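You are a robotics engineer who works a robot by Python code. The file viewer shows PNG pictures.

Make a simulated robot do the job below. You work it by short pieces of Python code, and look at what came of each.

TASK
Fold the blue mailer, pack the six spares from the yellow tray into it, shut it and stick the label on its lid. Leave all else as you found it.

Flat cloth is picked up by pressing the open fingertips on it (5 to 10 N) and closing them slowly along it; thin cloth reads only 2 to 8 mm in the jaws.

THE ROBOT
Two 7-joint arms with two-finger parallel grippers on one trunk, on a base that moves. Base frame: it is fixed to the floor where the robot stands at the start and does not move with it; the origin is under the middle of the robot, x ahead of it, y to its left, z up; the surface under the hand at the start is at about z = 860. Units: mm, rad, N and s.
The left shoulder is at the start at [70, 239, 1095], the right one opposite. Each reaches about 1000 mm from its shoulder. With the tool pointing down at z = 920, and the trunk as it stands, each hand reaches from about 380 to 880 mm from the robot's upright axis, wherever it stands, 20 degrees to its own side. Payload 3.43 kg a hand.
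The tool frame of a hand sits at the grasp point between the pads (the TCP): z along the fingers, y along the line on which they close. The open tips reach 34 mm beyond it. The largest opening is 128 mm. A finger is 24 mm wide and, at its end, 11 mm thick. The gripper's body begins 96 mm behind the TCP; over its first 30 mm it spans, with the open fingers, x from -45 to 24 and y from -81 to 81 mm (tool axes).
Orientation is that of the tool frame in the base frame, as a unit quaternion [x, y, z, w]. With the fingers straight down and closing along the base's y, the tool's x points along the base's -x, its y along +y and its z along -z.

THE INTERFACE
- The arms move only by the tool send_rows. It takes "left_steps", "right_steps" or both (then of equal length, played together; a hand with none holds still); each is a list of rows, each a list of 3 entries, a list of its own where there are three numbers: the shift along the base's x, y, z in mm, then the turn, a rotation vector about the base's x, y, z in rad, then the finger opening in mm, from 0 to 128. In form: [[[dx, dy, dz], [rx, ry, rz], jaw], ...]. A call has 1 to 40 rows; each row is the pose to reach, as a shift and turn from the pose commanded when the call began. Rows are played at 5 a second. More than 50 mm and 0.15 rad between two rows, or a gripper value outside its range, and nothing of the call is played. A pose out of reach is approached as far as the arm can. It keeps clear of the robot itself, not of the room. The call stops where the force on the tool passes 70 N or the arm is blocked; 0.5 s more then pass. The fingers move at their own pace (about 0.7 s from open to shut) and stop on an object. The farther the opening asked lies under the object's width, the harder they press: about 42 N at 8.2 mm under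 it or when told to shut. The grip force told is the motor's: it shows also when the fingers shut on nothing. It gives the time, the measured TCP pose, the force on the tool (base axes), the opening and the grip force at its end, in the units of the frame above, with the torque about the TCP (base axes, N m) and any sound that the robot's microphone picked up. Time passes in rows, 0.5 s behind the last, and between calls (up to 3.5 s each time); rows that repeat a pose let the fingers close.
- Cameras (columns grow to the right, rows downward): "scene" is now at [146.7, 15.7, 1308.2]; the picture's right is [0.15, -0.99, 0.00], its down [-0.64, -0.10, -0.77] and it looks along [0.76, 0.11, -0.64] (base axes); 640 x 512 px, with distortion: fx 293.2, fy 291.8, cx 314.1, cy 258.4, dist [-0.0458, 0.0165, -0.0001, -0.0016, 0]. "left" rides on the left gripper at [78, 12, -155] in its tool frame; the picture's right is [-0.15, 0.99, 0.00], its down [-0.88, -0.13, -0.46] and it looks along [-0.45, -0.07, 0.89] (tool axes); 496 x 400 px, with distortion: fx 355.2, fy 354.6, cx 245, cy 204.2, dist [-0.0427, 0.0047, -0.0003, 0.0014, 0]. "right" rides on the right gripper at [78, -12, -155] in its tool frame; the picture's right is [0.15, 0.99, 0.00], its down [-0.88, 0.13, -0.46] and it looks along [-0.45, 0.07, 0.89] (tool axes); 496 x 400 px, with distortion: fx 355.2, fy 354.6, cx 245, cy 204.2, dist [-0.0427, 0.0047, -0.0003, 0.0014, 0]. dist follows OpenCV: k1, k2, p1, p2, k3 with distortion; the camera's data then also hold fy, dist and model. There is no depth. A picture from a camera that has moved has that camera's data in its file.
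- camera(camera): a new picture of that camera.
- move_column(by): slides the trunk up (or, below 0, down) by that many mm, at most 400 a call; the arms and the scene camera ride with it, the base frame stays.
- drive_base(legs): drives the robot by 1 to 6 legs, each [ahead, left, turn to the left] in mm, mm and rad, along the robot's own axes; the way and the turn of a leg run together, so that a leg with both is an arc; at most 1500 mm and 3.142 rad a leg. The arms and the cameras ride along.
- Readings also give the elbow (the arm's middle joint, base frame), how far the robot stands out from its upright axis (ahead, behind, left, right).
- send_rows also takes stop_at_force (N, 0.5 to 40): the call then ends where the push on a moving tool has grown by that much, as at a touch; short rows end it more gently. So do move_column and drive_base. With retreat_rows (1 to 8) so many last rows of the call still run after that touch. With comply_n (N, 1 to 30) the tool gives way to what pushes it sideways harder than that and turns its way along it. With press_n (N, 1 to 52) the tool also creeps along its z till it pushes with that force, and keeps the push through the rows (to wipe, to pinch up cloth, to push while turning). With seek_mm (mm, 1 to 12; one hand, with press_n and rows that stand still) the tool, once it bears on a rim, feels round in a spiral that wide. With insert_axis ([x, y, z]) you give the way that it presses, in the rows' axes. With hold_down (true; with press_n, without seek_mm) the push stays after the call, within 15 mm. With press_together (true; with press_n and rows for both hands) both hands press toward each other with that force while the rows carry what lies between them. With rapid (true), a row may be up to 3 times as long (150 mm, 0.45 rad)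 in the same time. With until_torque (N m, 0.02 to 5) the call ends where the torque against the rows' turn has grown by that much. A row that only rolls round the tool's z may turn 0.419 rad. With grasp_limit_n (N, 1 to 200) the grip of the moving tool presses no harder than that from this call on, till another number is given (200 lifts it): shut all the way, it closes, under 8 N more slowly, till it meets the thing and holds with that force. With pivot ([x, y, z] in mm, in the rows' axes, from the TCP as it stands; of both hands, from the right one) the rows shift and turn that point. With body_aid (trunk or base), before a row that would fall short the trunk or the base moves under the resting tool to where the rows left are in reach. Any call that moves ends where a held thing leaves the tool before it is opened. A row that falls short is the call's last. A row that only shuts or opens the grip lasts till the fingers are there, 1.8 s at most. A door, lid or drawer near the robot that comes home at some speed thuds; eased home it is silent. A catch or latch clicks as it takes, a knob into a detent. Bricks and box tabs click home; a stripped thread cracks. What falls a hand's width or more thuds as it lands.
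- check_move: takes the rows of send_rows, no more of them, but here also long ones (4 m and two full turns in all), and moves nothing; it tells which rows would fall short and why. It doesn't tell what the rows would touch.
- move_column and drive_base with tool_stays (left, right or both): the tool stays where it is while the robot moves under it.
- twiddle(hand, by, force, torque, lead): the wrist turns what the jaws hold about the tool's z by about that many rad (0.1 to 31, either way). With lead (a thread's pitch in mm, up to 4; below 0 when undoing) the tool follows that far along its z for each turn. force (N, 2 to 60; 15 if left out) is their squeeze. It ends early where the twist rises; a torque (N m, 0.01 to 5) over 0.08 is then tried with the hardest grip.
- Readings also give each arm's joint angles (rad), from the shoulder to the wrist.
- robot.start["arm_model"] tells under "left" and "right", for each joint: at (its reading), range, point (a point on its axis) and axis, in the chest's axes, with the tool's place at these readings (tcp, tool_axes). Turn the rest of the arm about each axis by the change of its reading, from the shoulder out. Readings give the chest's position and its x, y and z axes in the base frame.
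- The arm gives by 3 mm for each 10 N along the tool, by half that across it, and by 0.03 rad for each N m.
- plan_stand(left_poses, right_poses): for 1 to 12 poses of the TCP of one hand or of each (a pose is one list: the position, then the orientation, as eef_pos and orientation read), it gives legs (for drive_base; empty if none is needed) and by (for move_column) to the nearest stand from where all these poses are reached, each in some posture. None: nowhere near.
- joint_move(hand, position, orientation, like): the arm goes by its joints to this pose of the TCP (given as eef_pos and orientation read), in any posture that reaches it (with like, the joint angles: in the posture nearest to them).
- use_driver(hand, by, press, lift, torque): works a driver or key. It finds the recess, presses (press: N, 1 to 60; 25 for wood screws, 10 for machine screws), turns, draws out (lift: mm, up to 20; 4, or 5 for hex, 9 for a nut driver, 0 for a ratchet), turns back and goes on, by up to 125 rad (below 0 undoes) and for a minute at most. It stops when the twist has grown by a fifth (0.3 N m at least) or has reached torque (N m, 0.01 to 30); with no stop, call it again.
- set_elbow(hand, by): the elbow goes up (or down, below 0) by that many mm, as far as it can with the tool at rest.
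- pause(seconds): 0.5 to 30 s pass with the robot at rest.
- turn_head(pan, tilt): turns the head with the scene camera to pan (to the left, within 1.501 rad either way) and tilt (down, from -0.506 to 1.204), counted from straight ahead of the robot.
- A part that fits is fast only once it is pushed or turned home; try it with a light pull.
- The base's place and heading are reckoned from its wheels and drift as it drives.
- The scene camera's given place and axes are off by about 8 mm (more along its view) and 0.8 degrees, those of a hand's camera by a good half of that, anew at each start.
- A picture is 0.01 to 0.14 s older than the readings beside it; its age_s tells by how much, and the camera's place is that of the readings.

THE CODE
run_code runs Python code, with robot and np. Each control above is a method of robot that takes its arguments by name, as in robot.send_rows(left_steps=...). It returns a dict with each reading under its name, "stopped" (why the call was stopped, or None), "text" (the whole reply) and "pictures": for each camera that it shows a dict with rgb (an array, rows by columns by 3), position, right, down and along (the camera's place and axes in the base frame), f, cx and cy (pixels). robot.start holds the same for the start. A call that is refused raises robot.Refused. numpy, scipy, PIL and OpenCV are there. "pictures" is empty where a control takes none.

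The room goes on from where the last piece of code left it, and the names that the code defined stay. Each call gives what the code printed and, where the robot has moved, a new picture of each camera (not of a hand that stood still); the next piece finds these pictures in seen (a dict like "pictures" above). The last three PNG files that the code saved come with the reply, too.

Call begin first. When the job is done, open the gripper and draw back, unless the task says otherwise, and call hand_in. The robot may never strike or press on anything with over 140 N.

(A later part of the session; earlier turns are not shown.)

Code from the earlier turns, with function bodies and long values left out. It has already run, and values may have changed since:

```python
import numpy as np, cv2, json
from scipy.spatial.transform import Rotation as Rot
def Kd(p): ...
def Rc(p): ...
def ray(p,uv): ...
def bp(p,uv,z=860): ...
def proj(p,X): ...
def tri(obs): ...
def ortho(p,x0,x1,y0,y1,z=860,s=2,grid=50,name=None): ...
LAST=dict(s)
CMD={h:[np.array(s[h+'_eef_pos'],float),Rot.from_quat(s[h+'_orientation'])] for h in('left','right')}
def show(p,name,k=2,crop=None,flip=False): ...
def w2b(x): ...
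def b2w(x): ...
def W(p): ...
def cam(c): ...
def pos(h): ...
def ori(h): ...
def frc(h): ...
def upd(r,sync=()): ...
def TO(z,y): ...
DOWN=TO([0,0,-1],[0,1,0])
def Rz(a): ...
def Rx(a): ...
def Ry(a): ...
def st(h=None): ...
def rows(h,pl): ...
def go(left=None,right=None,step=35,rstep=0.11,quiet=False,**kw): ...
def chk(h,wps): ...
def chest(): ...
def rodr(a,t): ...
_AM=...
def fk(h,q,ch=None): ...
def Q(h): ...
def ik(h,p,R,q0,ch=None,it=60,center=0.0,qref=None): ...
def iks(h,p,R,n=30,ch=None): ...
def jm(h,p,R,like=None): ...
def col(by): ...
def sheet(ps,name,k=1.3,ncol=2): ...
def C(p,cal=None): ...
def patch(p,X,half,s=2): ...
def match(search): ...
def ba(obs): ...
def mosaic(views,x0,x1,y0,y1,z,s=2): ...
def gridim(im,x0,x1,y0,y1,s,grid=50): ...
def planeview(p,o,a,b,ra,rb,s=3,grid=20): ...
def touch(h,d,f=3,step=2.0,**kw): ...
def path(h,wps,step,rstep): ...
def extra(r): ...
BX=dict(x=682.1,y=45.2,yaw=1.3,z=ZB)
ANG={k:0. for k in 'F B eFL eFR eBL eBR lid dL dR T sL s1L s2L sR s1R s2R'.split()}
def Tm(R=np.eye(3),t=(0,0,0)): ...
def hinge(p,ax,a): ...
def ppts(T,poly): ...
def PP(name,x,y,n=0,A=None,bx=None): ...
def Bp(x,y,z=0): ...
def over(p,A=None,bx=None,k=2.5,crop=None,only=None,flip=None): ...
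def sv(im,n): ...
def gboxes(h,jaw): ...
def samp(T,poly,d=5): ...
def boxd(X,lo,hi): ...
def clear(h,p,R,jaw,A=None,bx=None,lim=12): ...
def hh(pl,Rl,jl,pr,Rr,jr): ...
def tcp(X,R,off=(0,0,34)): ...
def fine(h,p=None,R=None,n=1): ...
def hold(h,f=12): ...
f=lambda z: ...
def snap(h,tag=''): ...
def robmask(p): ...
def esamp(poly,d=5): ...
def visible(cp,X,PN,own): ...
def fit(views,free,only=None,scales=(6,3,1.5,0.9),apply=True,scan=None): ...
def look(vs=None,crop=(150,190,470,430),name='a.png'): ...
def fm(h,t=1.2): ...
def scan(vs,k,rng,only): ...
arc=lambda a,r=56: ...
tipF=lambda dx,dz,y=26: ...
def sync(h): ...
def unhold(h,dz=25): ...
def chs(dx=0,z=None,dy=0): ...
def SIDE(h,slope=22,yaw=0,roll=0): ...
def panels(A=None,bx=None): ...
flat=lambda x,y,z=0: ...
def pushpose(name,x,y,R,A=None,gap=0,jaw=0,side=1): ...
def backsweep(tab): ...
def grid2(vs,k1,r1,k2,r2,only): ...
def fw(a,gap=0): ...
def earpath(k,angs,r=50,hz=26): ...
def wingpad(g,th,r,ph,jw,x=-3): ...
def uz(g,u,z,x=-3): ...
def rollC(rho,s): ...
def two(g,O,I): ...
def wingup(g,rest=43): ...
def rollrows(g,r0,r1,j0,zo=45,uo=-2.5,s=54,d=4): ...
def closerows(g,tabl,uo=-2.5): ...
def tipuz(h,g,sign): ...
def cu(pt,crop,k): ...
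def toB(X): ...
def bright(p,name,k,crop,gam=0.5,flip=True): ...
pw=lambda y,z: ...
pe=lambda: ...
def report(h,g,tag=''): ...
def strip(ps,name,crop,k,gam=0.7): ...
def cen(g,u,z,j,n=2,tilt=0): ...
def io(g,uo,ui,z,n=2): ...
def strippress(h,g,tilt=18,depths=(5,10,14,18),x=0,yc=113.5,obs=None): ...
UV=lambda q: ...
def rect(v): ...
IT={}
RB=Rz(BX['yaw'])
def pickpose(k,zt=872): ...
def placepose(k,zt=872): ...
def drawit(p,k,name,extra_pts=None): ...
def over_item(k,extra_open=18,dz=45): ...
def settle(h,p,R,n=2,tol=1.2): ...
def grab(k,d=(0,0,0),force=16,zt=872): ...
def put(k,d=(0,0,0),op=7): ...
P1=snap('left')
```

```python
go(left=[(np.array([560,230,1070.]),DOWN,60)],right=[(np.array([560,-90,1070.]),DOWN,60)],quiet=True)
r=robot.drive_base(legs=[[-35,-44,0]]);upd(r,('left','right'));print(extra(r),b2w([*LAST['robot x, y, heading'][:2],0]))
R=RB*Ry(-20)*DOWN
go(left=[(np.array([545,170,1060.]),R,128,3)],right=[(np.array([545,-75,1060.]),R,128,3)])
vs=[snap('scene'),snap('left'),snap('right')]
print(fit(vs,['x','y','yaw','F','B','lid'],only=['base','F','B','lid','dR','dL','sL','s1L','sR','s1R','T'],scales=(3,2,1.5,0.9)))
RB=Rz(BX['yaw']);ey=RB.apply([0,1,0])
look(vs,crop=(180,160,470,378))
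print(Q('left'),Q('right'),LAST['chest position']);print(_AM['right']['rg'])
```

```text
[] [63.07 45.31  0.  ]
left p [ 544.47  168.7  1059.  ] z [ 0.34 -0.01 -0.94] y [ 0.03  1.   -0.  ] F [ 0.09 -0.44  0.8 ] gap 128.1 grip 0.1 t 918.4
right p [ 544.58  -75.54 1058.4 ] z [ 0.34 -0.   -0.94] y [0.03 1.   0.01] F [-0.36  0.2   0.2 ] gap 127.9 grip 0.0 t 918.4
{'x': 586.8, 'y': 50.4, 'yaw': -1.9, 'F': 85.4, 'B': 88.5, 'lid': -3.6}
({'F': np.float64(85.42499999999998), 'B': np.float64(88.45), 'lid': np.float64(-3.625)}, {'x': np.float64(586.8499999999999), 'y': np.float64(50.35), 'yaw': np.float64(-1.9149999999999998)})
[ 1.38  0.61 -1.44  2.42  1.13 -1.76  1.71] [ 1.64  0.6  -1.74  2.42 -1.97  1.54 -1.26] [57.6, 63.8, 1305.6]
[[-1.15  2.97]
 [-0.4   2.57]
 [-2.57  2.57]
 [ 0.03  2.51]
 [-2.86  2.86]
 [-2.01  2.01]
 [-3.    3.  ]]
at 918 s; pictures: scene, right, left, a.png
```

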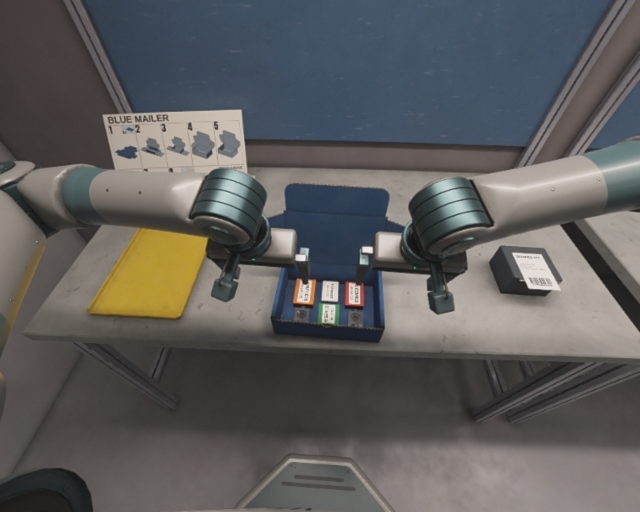

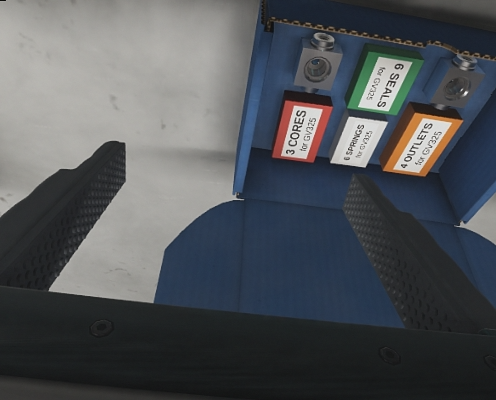

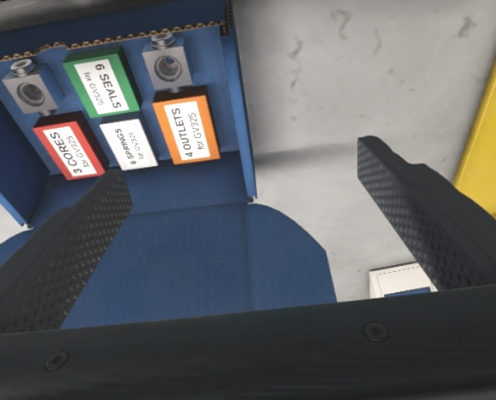

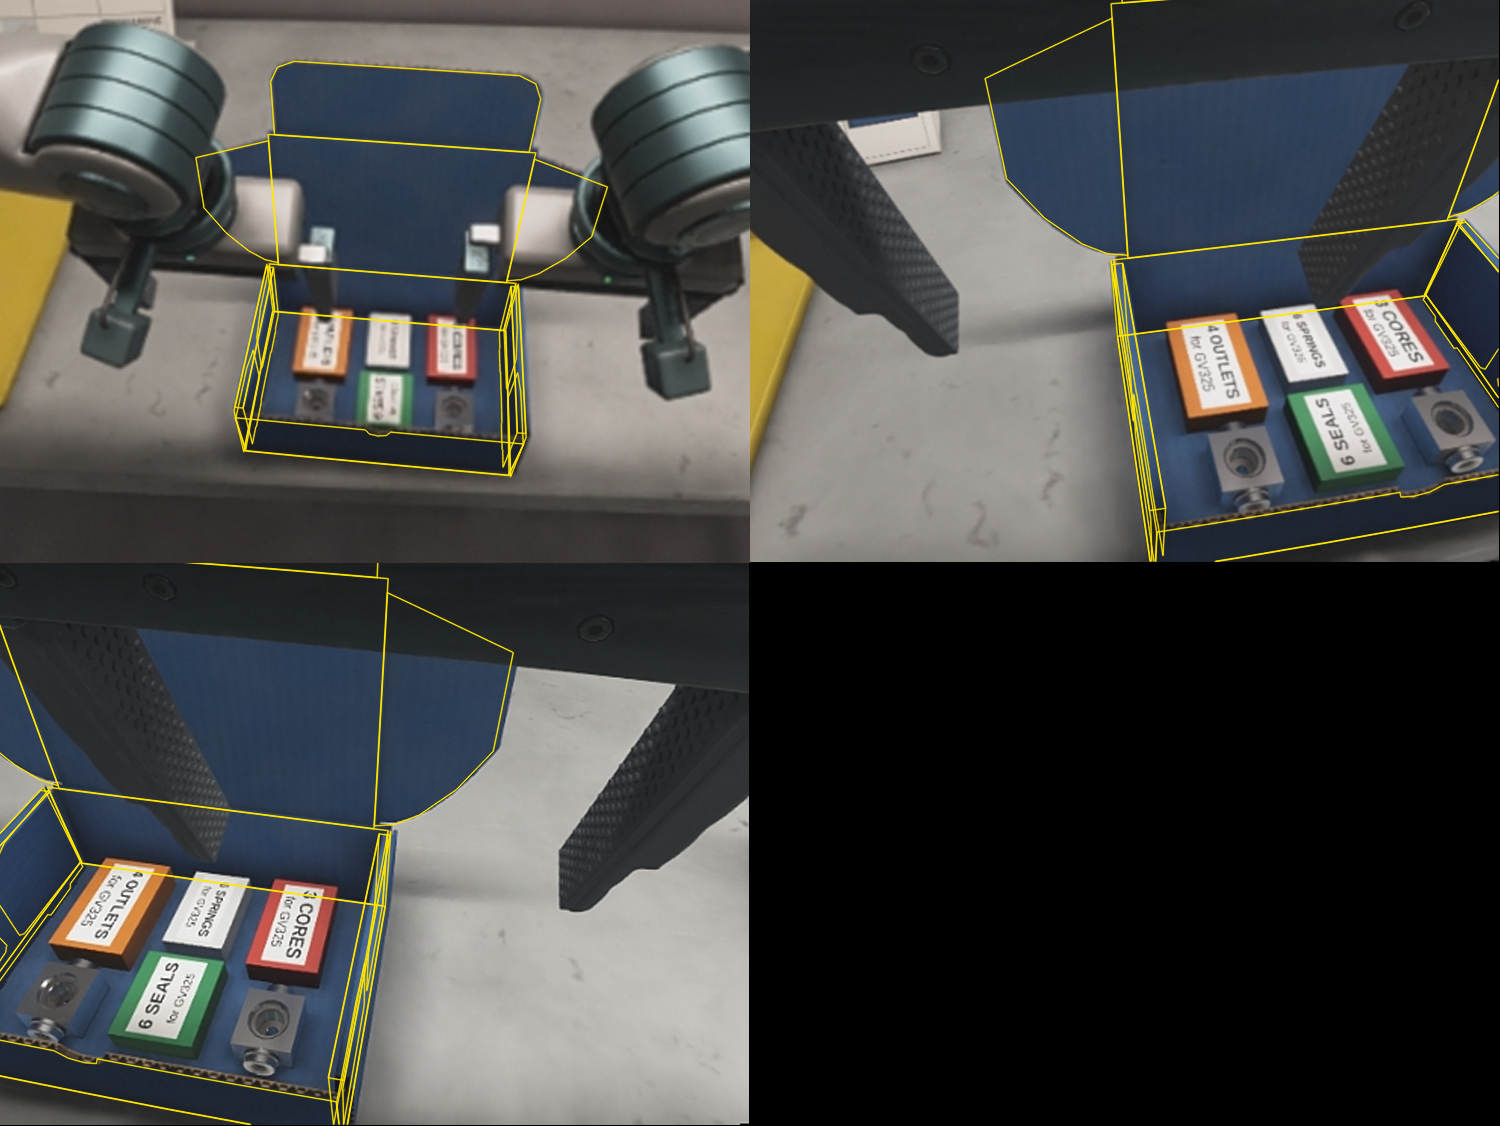

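```python
BX.update(y=49.2,yaw=-1.75,x=587.3);RB=Rz(BX['yaw']);ey=RB.apply([0,1,0]);ANG.update(F=87,B=88,lid=-3)
def striphold(h,g,secs=60,tilt=18,d=15):
    R=RB*Rx(g*tilt)*DOWN
    X=Bp(0,g*113.5,76)
    go(**{h:[(tcp(X+[0,0,45],R),R,0,3),(tcp(X+[0,0,14],R),R,0,3)]},quiet=True)
    settle(h,tcp(X+[0,0,8],R),R)
    touch(h,[0,0,-16],2.5,1.0,quiet=True)
    tip=lambda:toB(pos(h)+ori(h).apply([0,0,34]))
    print(h,'touch',tip(),frc(h));p0=CMD[h][0].copy()
    for dd in (5,10,d):
        go(**{h:[(p0-[0,0,dd],None,0,4)]},quiet=True);print(dd,tip(),frc(h))
    for i in range(int(secs//30)):
        r=robot.pause(seconds=30);upd(r);print(extra(r),tip(),LAST[h+'_mean force'])
    go(**{h:[(p0,None,0,4),(p0+[0,0,50],None,0,2)]},quiet=True)
go(right=[(np.array([560,-170,1060.]),DOWN,60)],quiet=True)
striphold('left',1,90)
go(left=[(np.array([560,270,1060.]),DOWN,60)],quiet=True)
striphold('right',-1,90)
```

```text
STOPPED stopped in row 15 (left hand): the force on the tool changed by as much as was asked; the commanded pose now lies on the row's line, as far along as the tool got
left touch [  0.8 112.1  72.7] [ 0.98 -0.98  0.4 ]
5 [  0.3 112.6  73.1] [-1.1  -0.64 12.1 ]
10 [ -0.2 112.5  72.6] [-1.46  1.11 23.6 ]
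15 [ -0.2 112.4  72.5] [-1.76  0.78 34.5 ]
[] [  0.8 111.5  71.3] [-1.98, -0.86, 32.28]
[] [  0.9 111.4  71.3] [-1.43, -1.21, 30.96]
[] [  1.  111.4  71.3] [-1.19, -1.31, 30.98]
STOPPED stopped in row 15 (right hand): the force on the tool changed by as much as was asked; the commanded pose now lies on the row's line, as far along as the tool got
right touch [  -0.8 -113.3   75.2] [-0.26  0.17 -0.5 ]
5 [  -0.7 -112.6   73.7] [-1.42  0.48  9.9 ]
10 [  -0.7 -112.5   73.4] [-4.22 -3.02 21.8 ]
15 [   0.4 -113.3   72.9] [-2.38 -3.09 33.1 ]
[] [   0.9 -110.5   71. ] [-2.03, -1.1, 29.43]
[] [   1.  -110.5   71. ] [-1.66, -0.02, 28.13]
[] [   1.1 -110.4   71. ] [-1.43, 0.13, 28.12]
at 1124 s; pictures: scene, right, left
```

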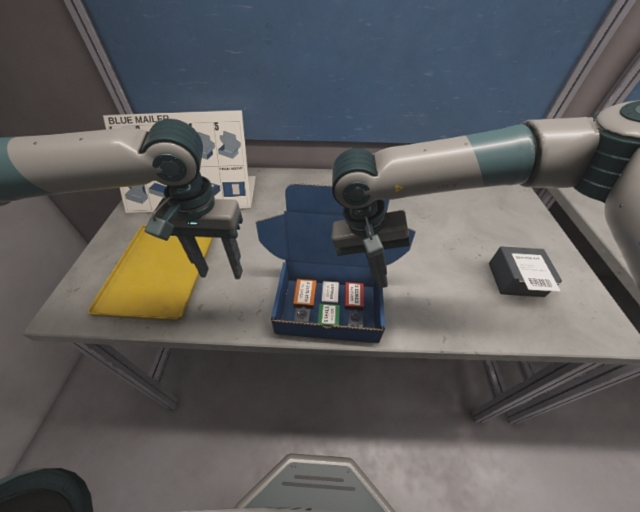

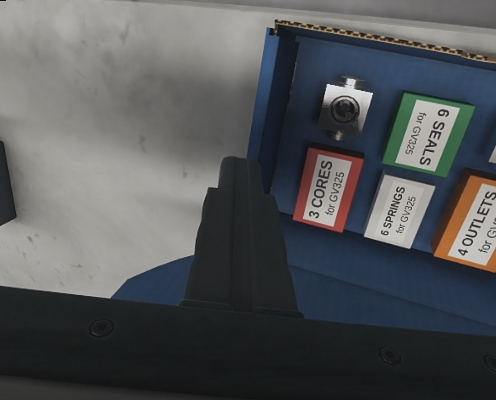

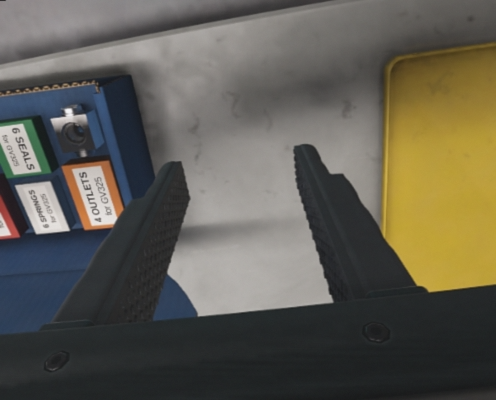

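```python
def dustpose(g,th,a=106,b=42,inc=10,A=None):
    nm='dL' if g==1 else 'dR';A={**(A or {}),nm:th}
    T=panels(A)[nm][0];ea=T[:3,0];eb=g*T[:3,1]
    X=(T@np.array([154.5+a,g*(109.3+b),-1.5,1]))[:3]
    z=-np.cos(np.radians(inc))*ea-np.sin(np.radians(inc))*eb
    x=eb-z*(eb@z);x/=np.linalg.norm(x)
    R=Rot.from_matrix(np.c_[x,np.cross(z,x),z])
    return tcp(X,R),R
for chz in (1305,1400,1450):
  for h,g in (('left',1),('right',-1)):
    q=Q(h);print(h,chz)
    for th in (0,45,90,120,148):
        p,R=dustpose(g,th);q,e,a=ik(h,p,R,q,chs(z=chz),it=100,center=0.1,qref=Q(h))
        nm='dL' if g==1 else 'dR'
        print('  ',th,p.round(),q.round(2),round(e,1),round(a,3),{k:v for k,v in clear(h,p,R,6,{nm:th}).items() if k!=nm} if chz==1305 else '')
```

```text
left 1305
   0 [ 687.  203. 1078.] [ 1.5   0.62 -1.45  1.64  1.69 -1.56 -0.58] 0.1 0.0 {}
   45 [ 653.  192. 1081.] [ 1.54  0.66 -1.5   1.87  1.57 -1.5   0.4 ] 0.0 0.0 {}
   90 [ 637.  159. 1082.] [ 1.58  0.55 -1.55  1.93  1.5  -1.57  1.34] 0.0 0.0 {}
   120 [ 642.  134. 1081.] [ 1.59  0.44 -1.57  1.85  1.51 -1.65  1.89] 0.0 0.0 {}
   148 [ 657.  117. 1080.] [ 1.6   0.35 -1.59  1.71  1.56 -1.7   2.33] 0.0 0.0 {'lid': (4.9, 'f-u'), 'T': (5.0, 'f-u')}
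right 1305
   0 [ 678. -111. 1078.] [ 2.19  0.4  -2.54  2.1  -1.63  0.56 -2.97] 58.6 0.332 {}
   45 [ 644.  -97. 1081.] [ 1.82  0.64 -1.89  1.91 -1.43  1.22 -2.67] 0.2 0.001 {}
   90 [ 630.  -63. 1082.] [ 1.74  0.54 -1.77  1.95 -1.56  1.41 -1.7 ] 0.0 0.0 {}
   120 [ 636.  -39. 1081.] [ 1.7   0.44 -1.72  1.86 -1.56  1.53 -1.17] 0.0 0.0 {}
   148 [ 652.  -22. 1080.] [ 1.69  0.35 -1.72  1.72 -1.5   1.6  -0.74] 0.0 0.0 {'lid': (4.9, 'f+u'), 'T': (5.0, 'f+u')}
left 1400
   0 [ 687.  203. 1078.] [ 1.4   0.62 -1.55  1.61  1.6  -1.41 -0.62] 0.1 0.0 
   45 [ 653.  192. 1081.] [ 1.42  0.65 -1.6   1.85  1.44 -1.36  0.39] 0.0 0.0 
   90 [ 637.  159. 1082.] [ 1.44  0.54 -1.62  1.9   1.34 -1.48  1.34] 0.0 0.0 
   120 [ 642.  134. 1081.] [ 1.43  0.44 -1.61  1.82  1.34 -1.58  1.88] 0.0 0.0 
   148 [ 657.  117. 1080.] [ 1.43  0.34 -1.61  1.68  1.39 -1.64  2.32] 0.0 0.0 
right 1400
   0 [ 678. -111. 1078.] [ 2.    0.39 -2.54  2.   -1.74  0.54 -2.97] 47.3 0.277 
   45 [ 644.  -97. 1081.] [ 1.69  0.62 -1.98  1.89 -1.58  1.09 -2.64] 0.1 0.001 
   90 [ 630.  -63. 1082.] [ 1.6   0.53 -1.84  1.93 -1.73  1.31 -1.68] 0.0 0.0 
   120 [ 636.  -39. 1081.] [ 1.55  0.43 -1.77  1.84 -1.72  1.45 -1.15] 0.0 0.0 
   148 [ 652.  -22. 1080.] [ 1.53  0.34 -1.75  1.69 -1.67  1.53 -0.74] 0.0 0.0 
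left 1450
   0 [ 687.  203. 1078.] [ 1.34  0.6  -1.59  1.57  1.56 -1.33 -0.64] 0.1 0.0 
   45 [ 653.  192. 1081.] [ 1.36  0.64 -1.65  1.81  1.38 -1.29  0.37] 0.0 0.0 
   90 [ 637.  159. 1082.] [ 1.36  0.53 -1.65  1.87  1.25 -1.42  1.33] 0.0 0.0 
   120 [ 642.  134. 1081.] [ 1.35  0.43 -1.64  1.79  1.26 -1.53  1.87] 0.0 0.0 
   148 [ 657.  117. 1080.] [ 1.35  0.34 -1.62  1.64  1.3  -1.61  2.3 ] 0.0 0.0 
right 1450
   0 [ 678. -111. 1078.] [ 1.9   0.39 -2.54  1.94 -1.8   0.53 -2.97] 42.8 0.256 
   45 [ 644.  -97. 1081.] [ 1.61  0.6  -2.01  1.85 -1.66  1.03 -2.63] 0.1 0.0 
   90 [ 630.  -63. 1082.] [ 1.52  0.51 -1.87  1.89 -1.81  1.27 -1.67] 0.0 0.0 
   120 [ 636.  -39. 1081.] [ 1.47  0.42 -1.8   1.8  -1.8   1.41 -1.16] 0.0 0.0 
   148 [ 652.  -22. 1080.] [ 1.45  0.33 -1.76  1.66 -1.75  1.49 -0.74] 0.0 0.0
at 1124 s; pictures: none, as the robot has not moved
```

```python
def holdstrip(h,g,x=-25,f=14):
    R=RB*DOWN;X=Bp(x,g*115.5,76)
    go(**{h:[(tcp(X+[0,0,40],R),R,0,3),(tcp(X+[0,0,12],R),R,0,2)]},quiet=True);settle(h,tcp(X+[0,0,7],R),R)
    touch(h,[0,0,-16],3,1.5,quiet=True)
    go(**{h:[(CMD[h][0]-[0,0,f/2.2],None,0,3)]},quiet=True);print('holder',toB(pos(h)-[0,0,34]),frc(h))
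R=RB*DOWN
for th in (0,60,100,140): p,Rr=dustpose(1,th);print(th,hh(p,Rr,6,tcp(Bp(-25,-115.5,76),R),R,0))
holdstrip('right',-1)
p,R=dustpose(1,0,a=150)
go(left=[(np.array([590,270,1130.]),Rz(-45)*DOWN,40),(p+[-20,15,25],R,40),(p,R,40,3)])
settle('left',p,R)
vs=look(crop=(180,160,470,378))
```

```text
0 (204.0, 'f-', 'body')
60 (142.4, 'body', 'body')
100 (101.6, 'body', 'body')
140 (50.8, 'cam', 'wr')
STOPPED stopped in row 9 (right hand): the force on the tool changed by as much as was asked; the commanded pose now lies on the row's line, as far along as the tool got
holder [ -24.7 -115.5   74. ] [-0.9   0.13 12.8 ]
left p [ 688.09  205.62 1121.3 ] z [-0.09 -0.18 -0.98] y [ 1.   -0.03 -0.09] F [ 1.09  0.23 -0.2 ] gap 39.9 grip 0.0 t 1134.9
   off target by 3.9 mm 0.007 rad
at 1137 s; pictures: scene, right, left, a.png
```

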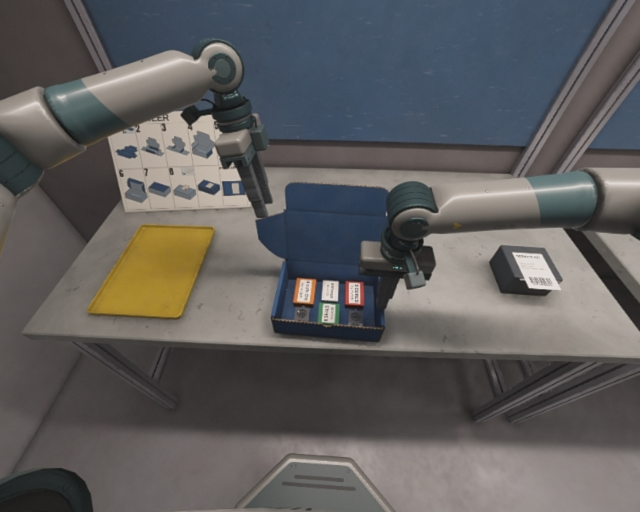

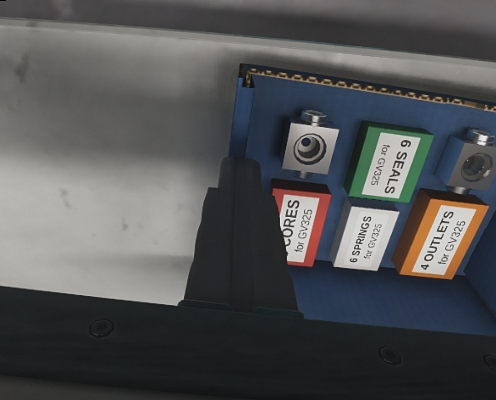

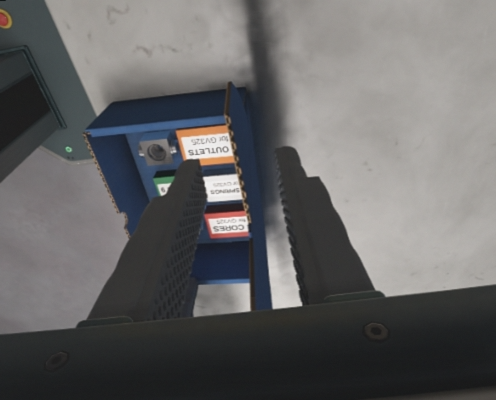

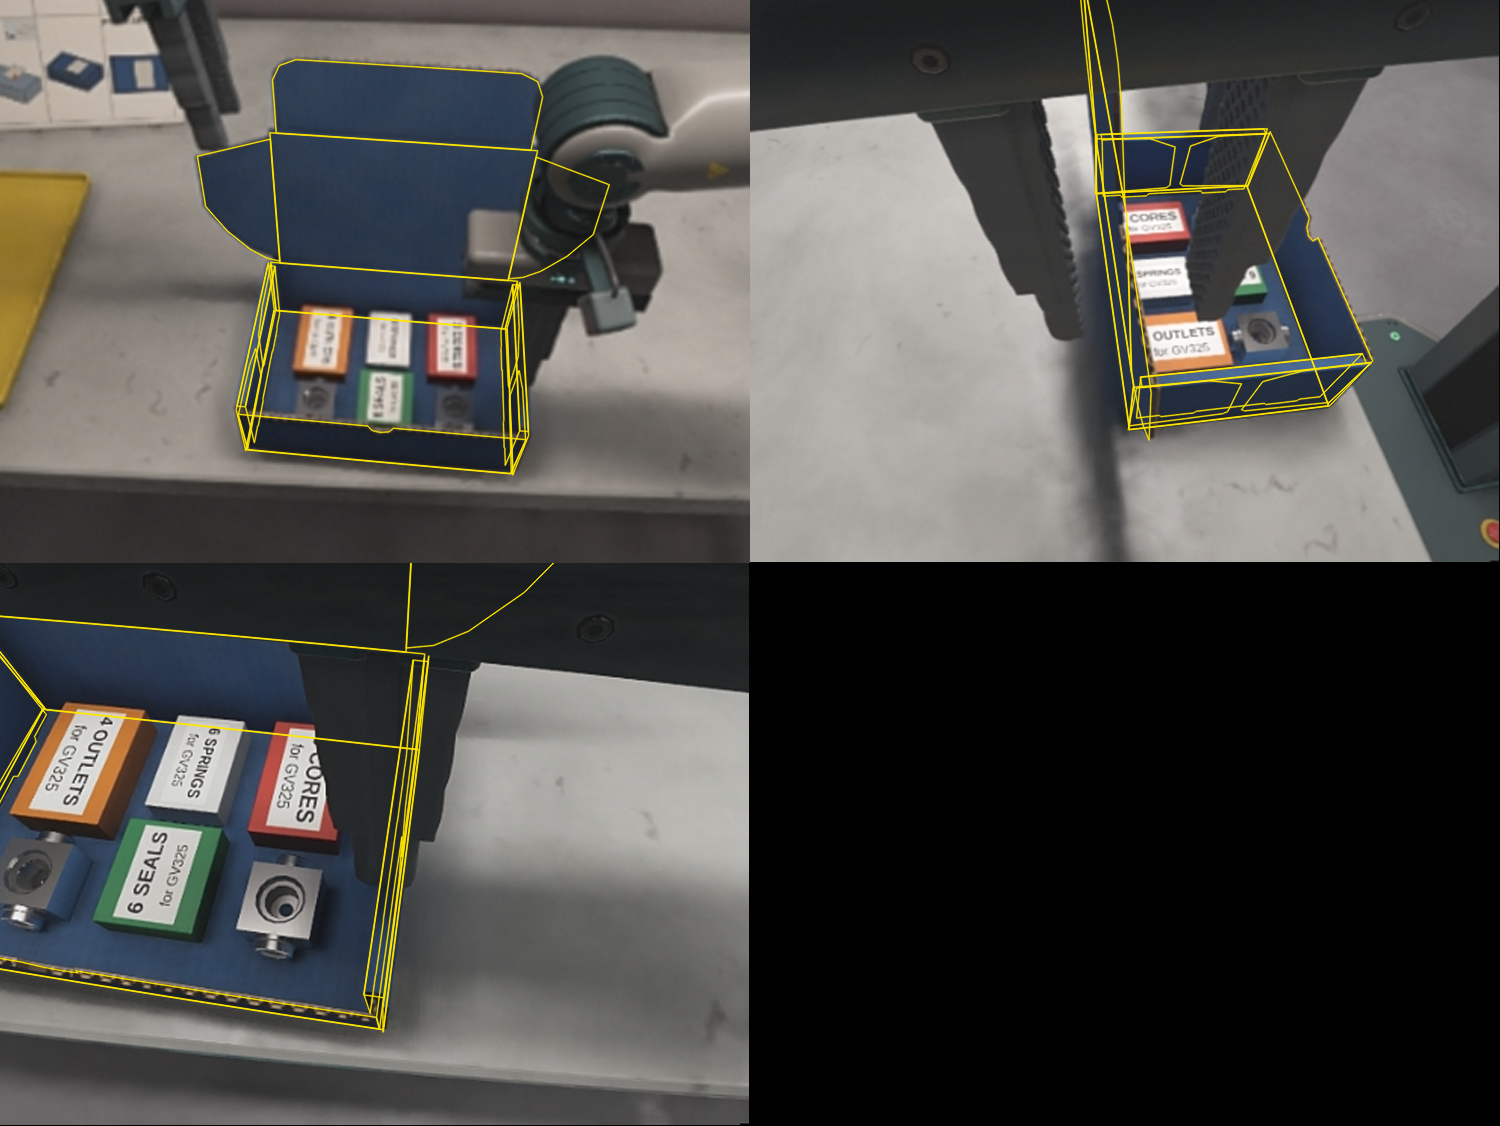

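```python
def dp(g,th,j,n=1,**k):
    p,R=dustpose(g,th,**k)
    if g==-1: R=R*Rot.from_rotvec([0,0,np.pi])
    return (p,R,j,n)
def trq(h): return b2w(LAST[h+'_wrist_torque'])
go(left=[dp(1,0,40,2)],step=15,quiet=True);go(left=[dp(1,0,5,6)],quiet=True);st('left')
for a0,a1 in ((0,35),(35,70),(70,105)):
    go(left=[dp(1,t,5) for t in np.linspace(a0,a1,7)[1:]],quiet=True);print(a1,frc('left'),trq('left'),LAST['left_finger_gap'],LAST['left_grip_force'],'holder',frc('right'))
vs=[snap('scene'),snap('left'),snap('right')]
go(left=[dp(1,t,j) for t,j in ((95,10),(85,18),(75,26),(68,32))]+[dp(1,68,32,3)],quiet=True)
v2=[snap('scene'),snap('left')]
ANG['dL']=98;print('held',fit(vs,['dL','lid'],only=['dL','lid','T'],scales=(4,2,1.5,0.9)));look(vs,crop=(180,160,470,378))
ANG['dL']=63;print('free',fit(v2,['dL','lid'],only=['dL','lid','T'],scales=(4,2,1.5,0.9)));look(v2,crop=(180,160,470,378),name='b.png')
```

```text
left p [ 687.31  200.75 1078.2 ] z [-0.09 -0.17 -0.98] y [ 1.   -0.03 -0.09] F [-0.61 -0.35  0.3 ] gap 6.2 grip 0.1 t 1139.6
35 [ 1.84  1.48 -1.1 ] [ 0.02 -0.1  -0.02] 4.8 3.4 holder [ 1.    0.25 13.4 ]
70 [ 1.26  1.63 -1.  ] [ 0.07 -0.07  0.  ] 4.3 1.3 holder [ 0.55 -0.66 11.8 ]
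105 [-0.14  3.35 -0.4 ] [ 0.03 -0.02  0.08] 4.4 1.1 holder [ 0.95 -1.08 14.7 ]
{'dL': 107.0, 'lid': -0.5}
held ({'dL': np.float64(107.0), 'lid': np.float64(-0.5)}, {})
{'dL': 66.5, 'lid': -2.5}
free ({'dL': np.float64(66.5), 'lid': np.float64(-2.5)}, {})
at 1147 s; pictures: scene, left, a.png, b.png
```

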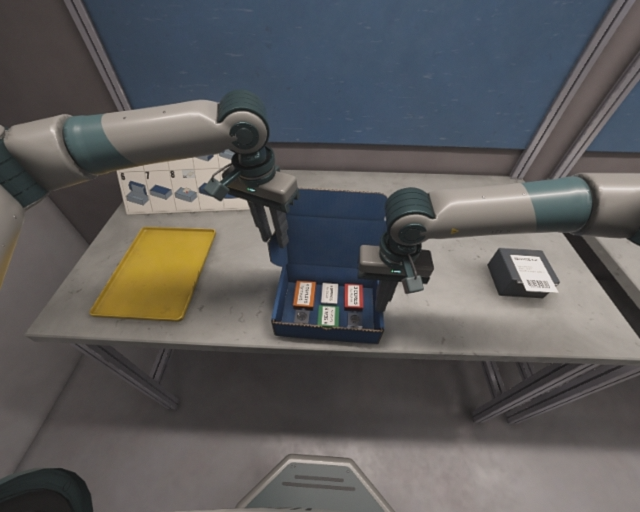

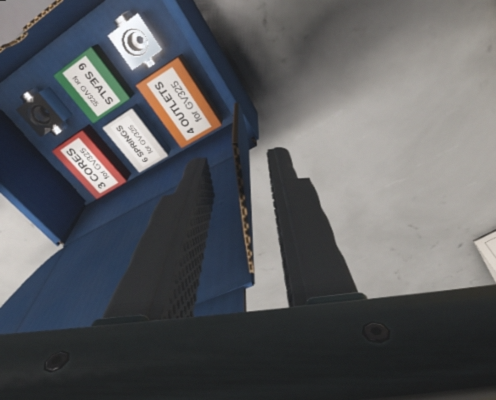

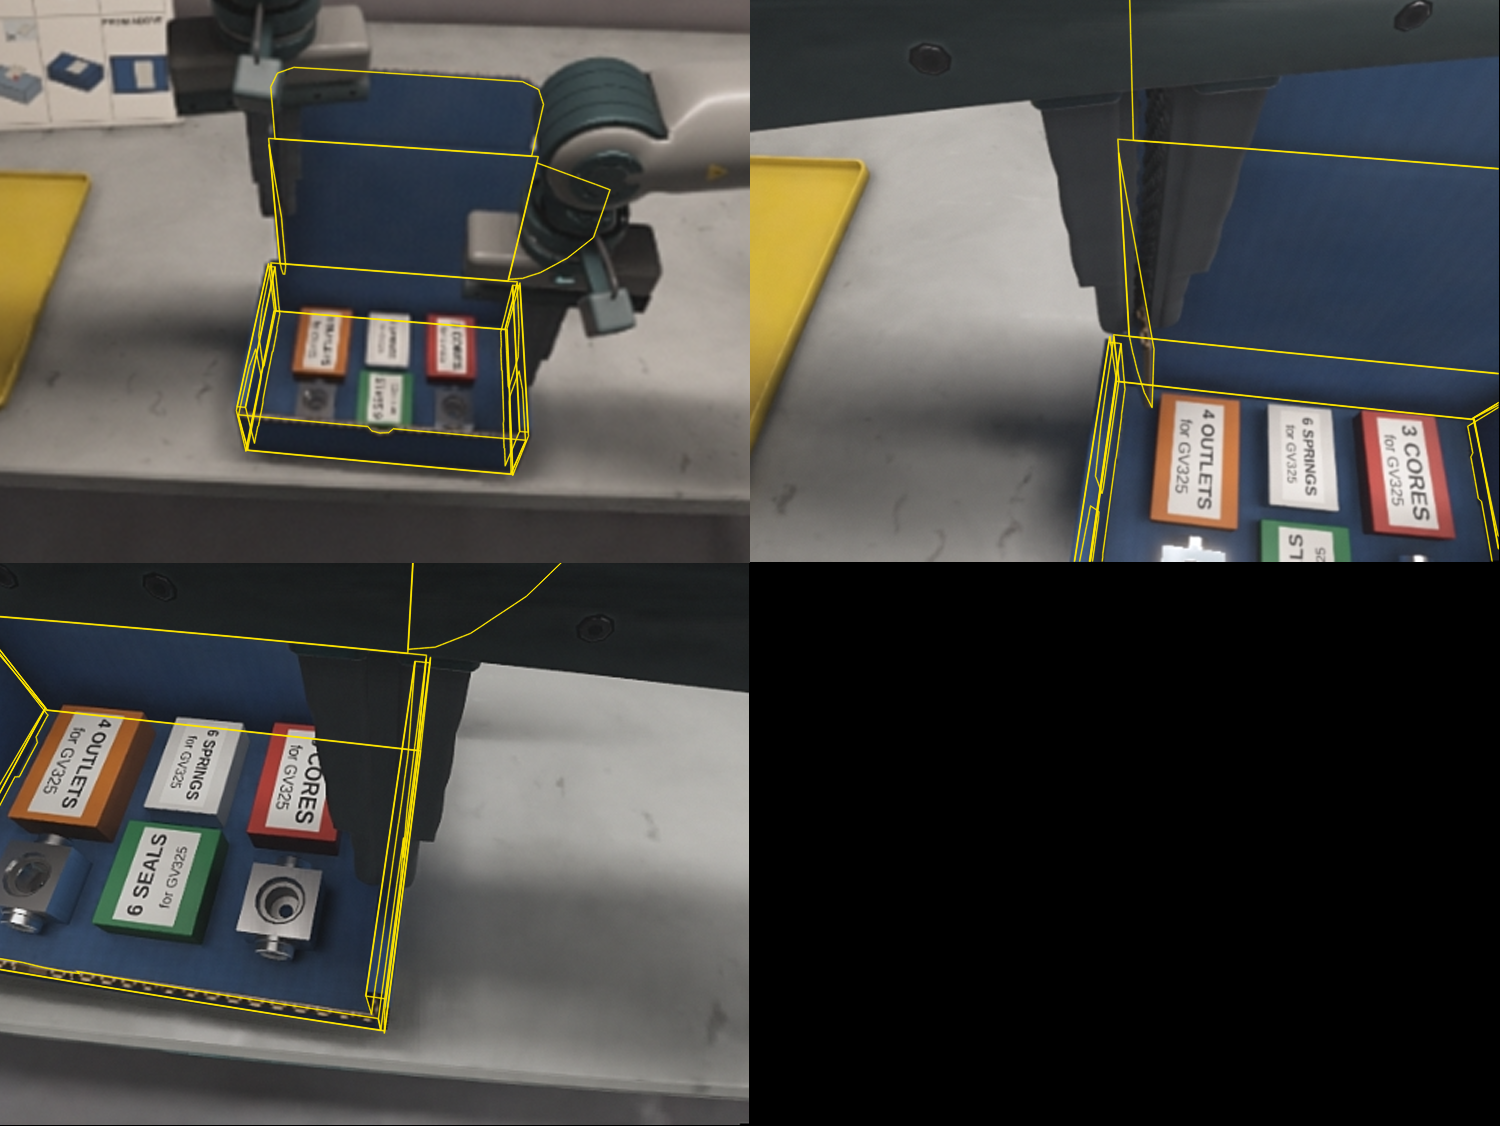

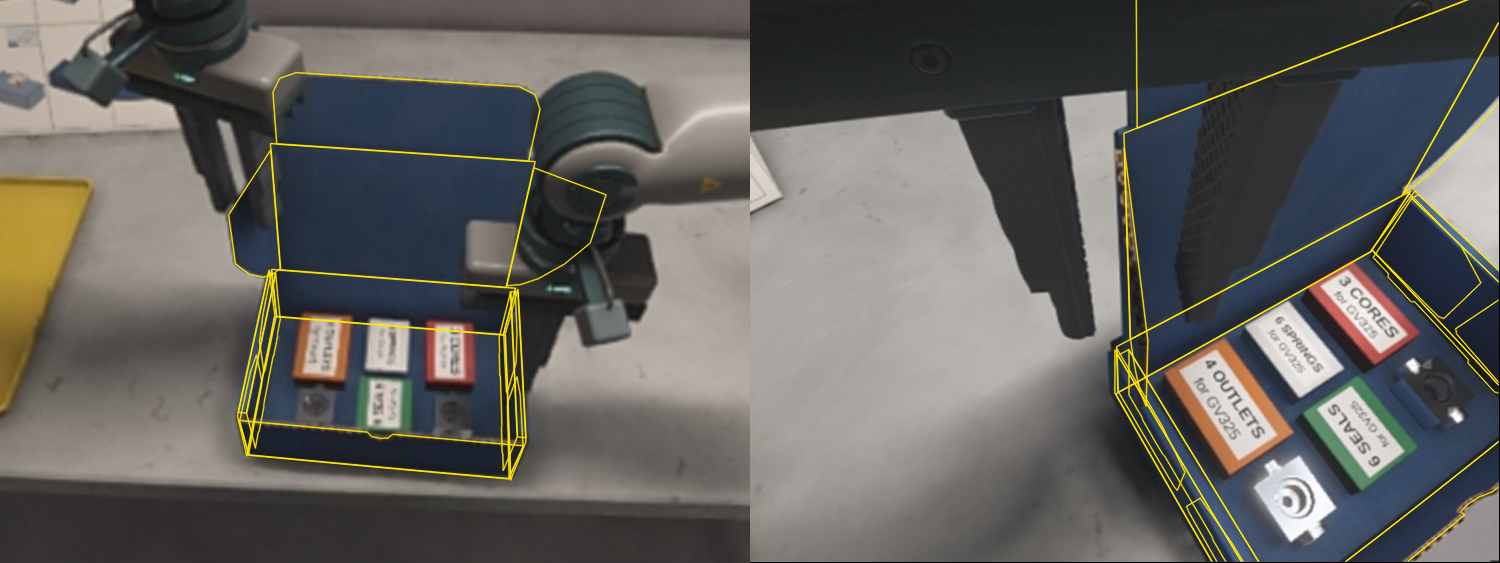

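```python
ANG['lid']=-3
go(left=[dp(1,68,5,5)]+[dp(1,t,5) for t in np.linspace(68,105,7)[1:]],quiet=True)
for i in range(3):
    r=robot.pause(seconds=(1,29,30)[i]);upd(r);print(extra(r),b2w(LAST['left_mean force']),trq('left'))
go(left=[dp(1,t,j) for t,j in ((95,10),(85,18),(78,28),(74,36))]+[dp(1,74,36,3)],quiet=True)
v2=[snap('scene'),snap('left')]
ANG['dL']=72;print('free',fit(v2,['dL','lid'],only=['dL','lid','T'],scales=(4,2,1.5,0.9)));look(v2,crop=(180,160,470,378),name='b.png')
upd(robot.pause(seconds=20))
v2=[snap('scene'),snap('left')];print('later',fit(v2,['dL','lid'],only=['dL','lid','T'],scales=(4,2,1.5,0.9)))
```

```text
[] [ 0.47  2.01 -0.6 ] [ 0.03 -0.01 -0.01]
[] [ 0.26  1.36 -0.47] [ 0.05 -0.02 -0.03]
[] [ 0.18  0.94 -0.24] [-0.04 -0.01  0.01]
{'dL': 82.1, 'lid': -6.0}
free ({'dL': np.float64(82.125), 'lid': np.float64(-6.05)}, {})
{'dL': 81.7, 'lid': -6.1}
later ({'dL': np.float64(81.675), 'lid': np.float64(-6.1)}, {})
at 1232 s; pictures: scene, left, b.png
```

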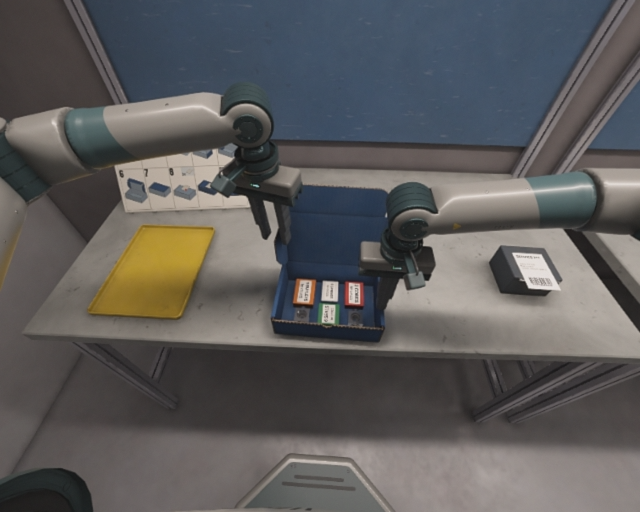

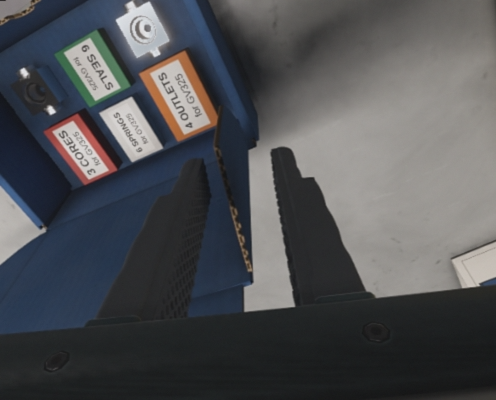

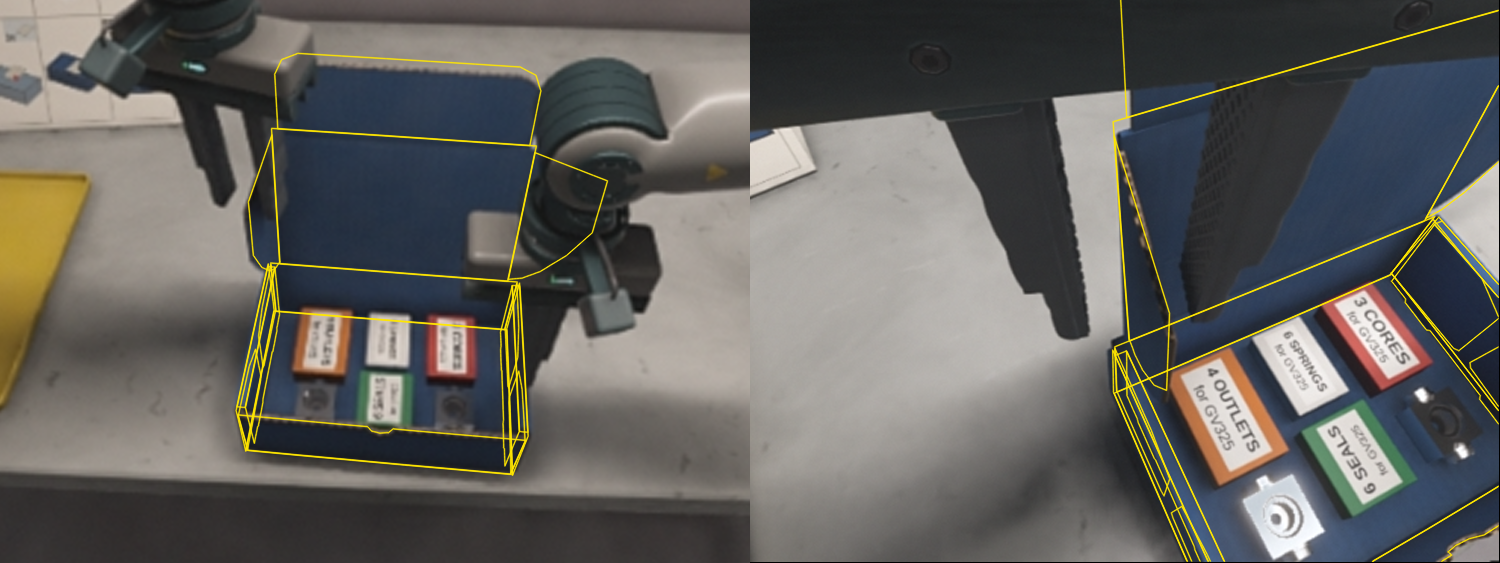

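```python
ANG.update(lid=-2.5,dL=84)
go(left=[dp(1,78,40,a=160),(np.array([560,230,1130.]),DOWN,20)],quiet=True)
go(right=[(CMD['right'][0]+[0,0,50],None,0,2),(np.array([560,-140,1100.]),DOWN,40)],quiet=True)
go(left=[(tcp(Bp(-42,115.5,150),RB*DOWN),RB*DOWN,0)],quiet=True)
print(clear('left',tcp(Bp(-42,115.5,76),RB*DOWN),RB*DOWN,0,lim=25))
holdstrip('left',1,x=-42)
for th in (0,50,105):
    w=dp(-1,th,6);print(th,hh(pos('left'),ori('left'),0,w[0],w[1],6),clear('right',w[0],w[1],6,{'dR':th},lim=25),ik('right',w[0],w[1],[1.6,.5,-1.7,1.9,-1.6,1.4,th/55-0.4]))
```

```text
{'eFL': (4.9, 'f+'), 'sL': (0.0, 'f+'), 's1L': (0.0, 'f+'), 's2L': (-0.0, 'f-')}
STOPPED stopped in row 8 (left hand): the force on the tool changed by as much as was asked; the commanded pose now lies on the row's line, as far along as the tool got
holder [-42.4 113.5  73.1] [ 0.5  -0.86 11.9 ]
0 (183.9, 'wr', 'cam') {'dR': (1.5, 'f-')} (array([ 1.62,  0.65, -1.63,  1.7 , -1.38,  1.42, -0.49]), np.float64(0.0009291008385127204), 3.356757758021133e-06)
50 (156.0, 'body', 'body') {'dR': (1.5, 'f-')} (array([ 1.65,  0.66, -1.65,  1.93, -1.55,  1.4 ,  0.61]), np.float64(0.04317595258780935), 3.593833204156724e-05)
105 (100.1, 'body', 'body') {'dR': (1.5, 'f-')} (array([ 1.7 ,  0.49, -1.7 ,  1.93, -1.59,  1.5 ,  1.73]), np.float64(0.04305120340267569), 0.00017468472314285577)
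at 1244 s; pictures: scene, right, left
```

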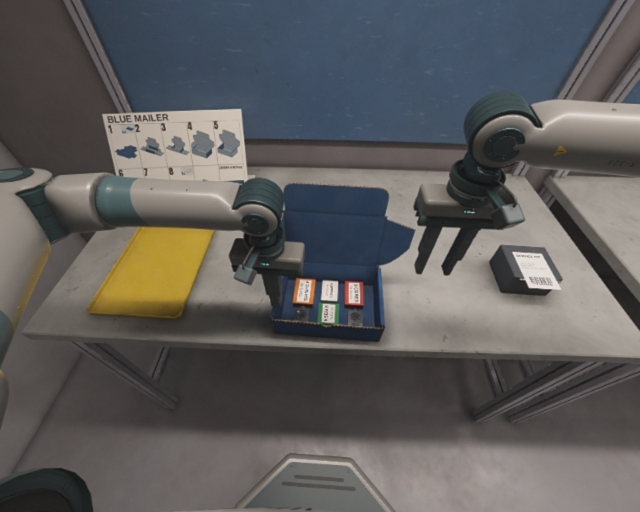

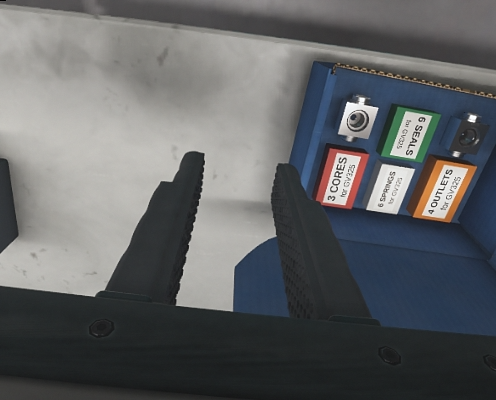

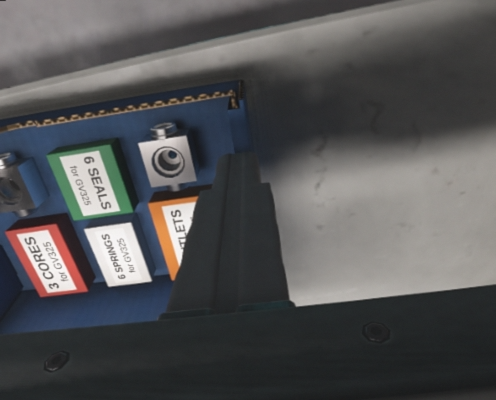

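```python
w=dp(-1,0,40,3,a=150);p,R=w[:2]
go(right=[(np.array([590,-170,1135.]),Rz(-45)*DOWN,40),(p+[-20,-15,25],R,40),w])
settle('right',p,R)
vs=look(crop=(180,160,470,378));print(Q('right'))
```

```text
right p [ 680.34 -109.79 1119.2 ] z [-0.07  0.18 -0.98] y [ 1.   -0.03 -0.08] F [ 0.16 -0.56 -0.4 ] gap 40.3 grip 0.0 t 1248.7
[ 1.7   0.65 -1.63  1.7  -1.32  1.46 -0.5 ]
at 1249 s; pictures: scene, right, a.png
```

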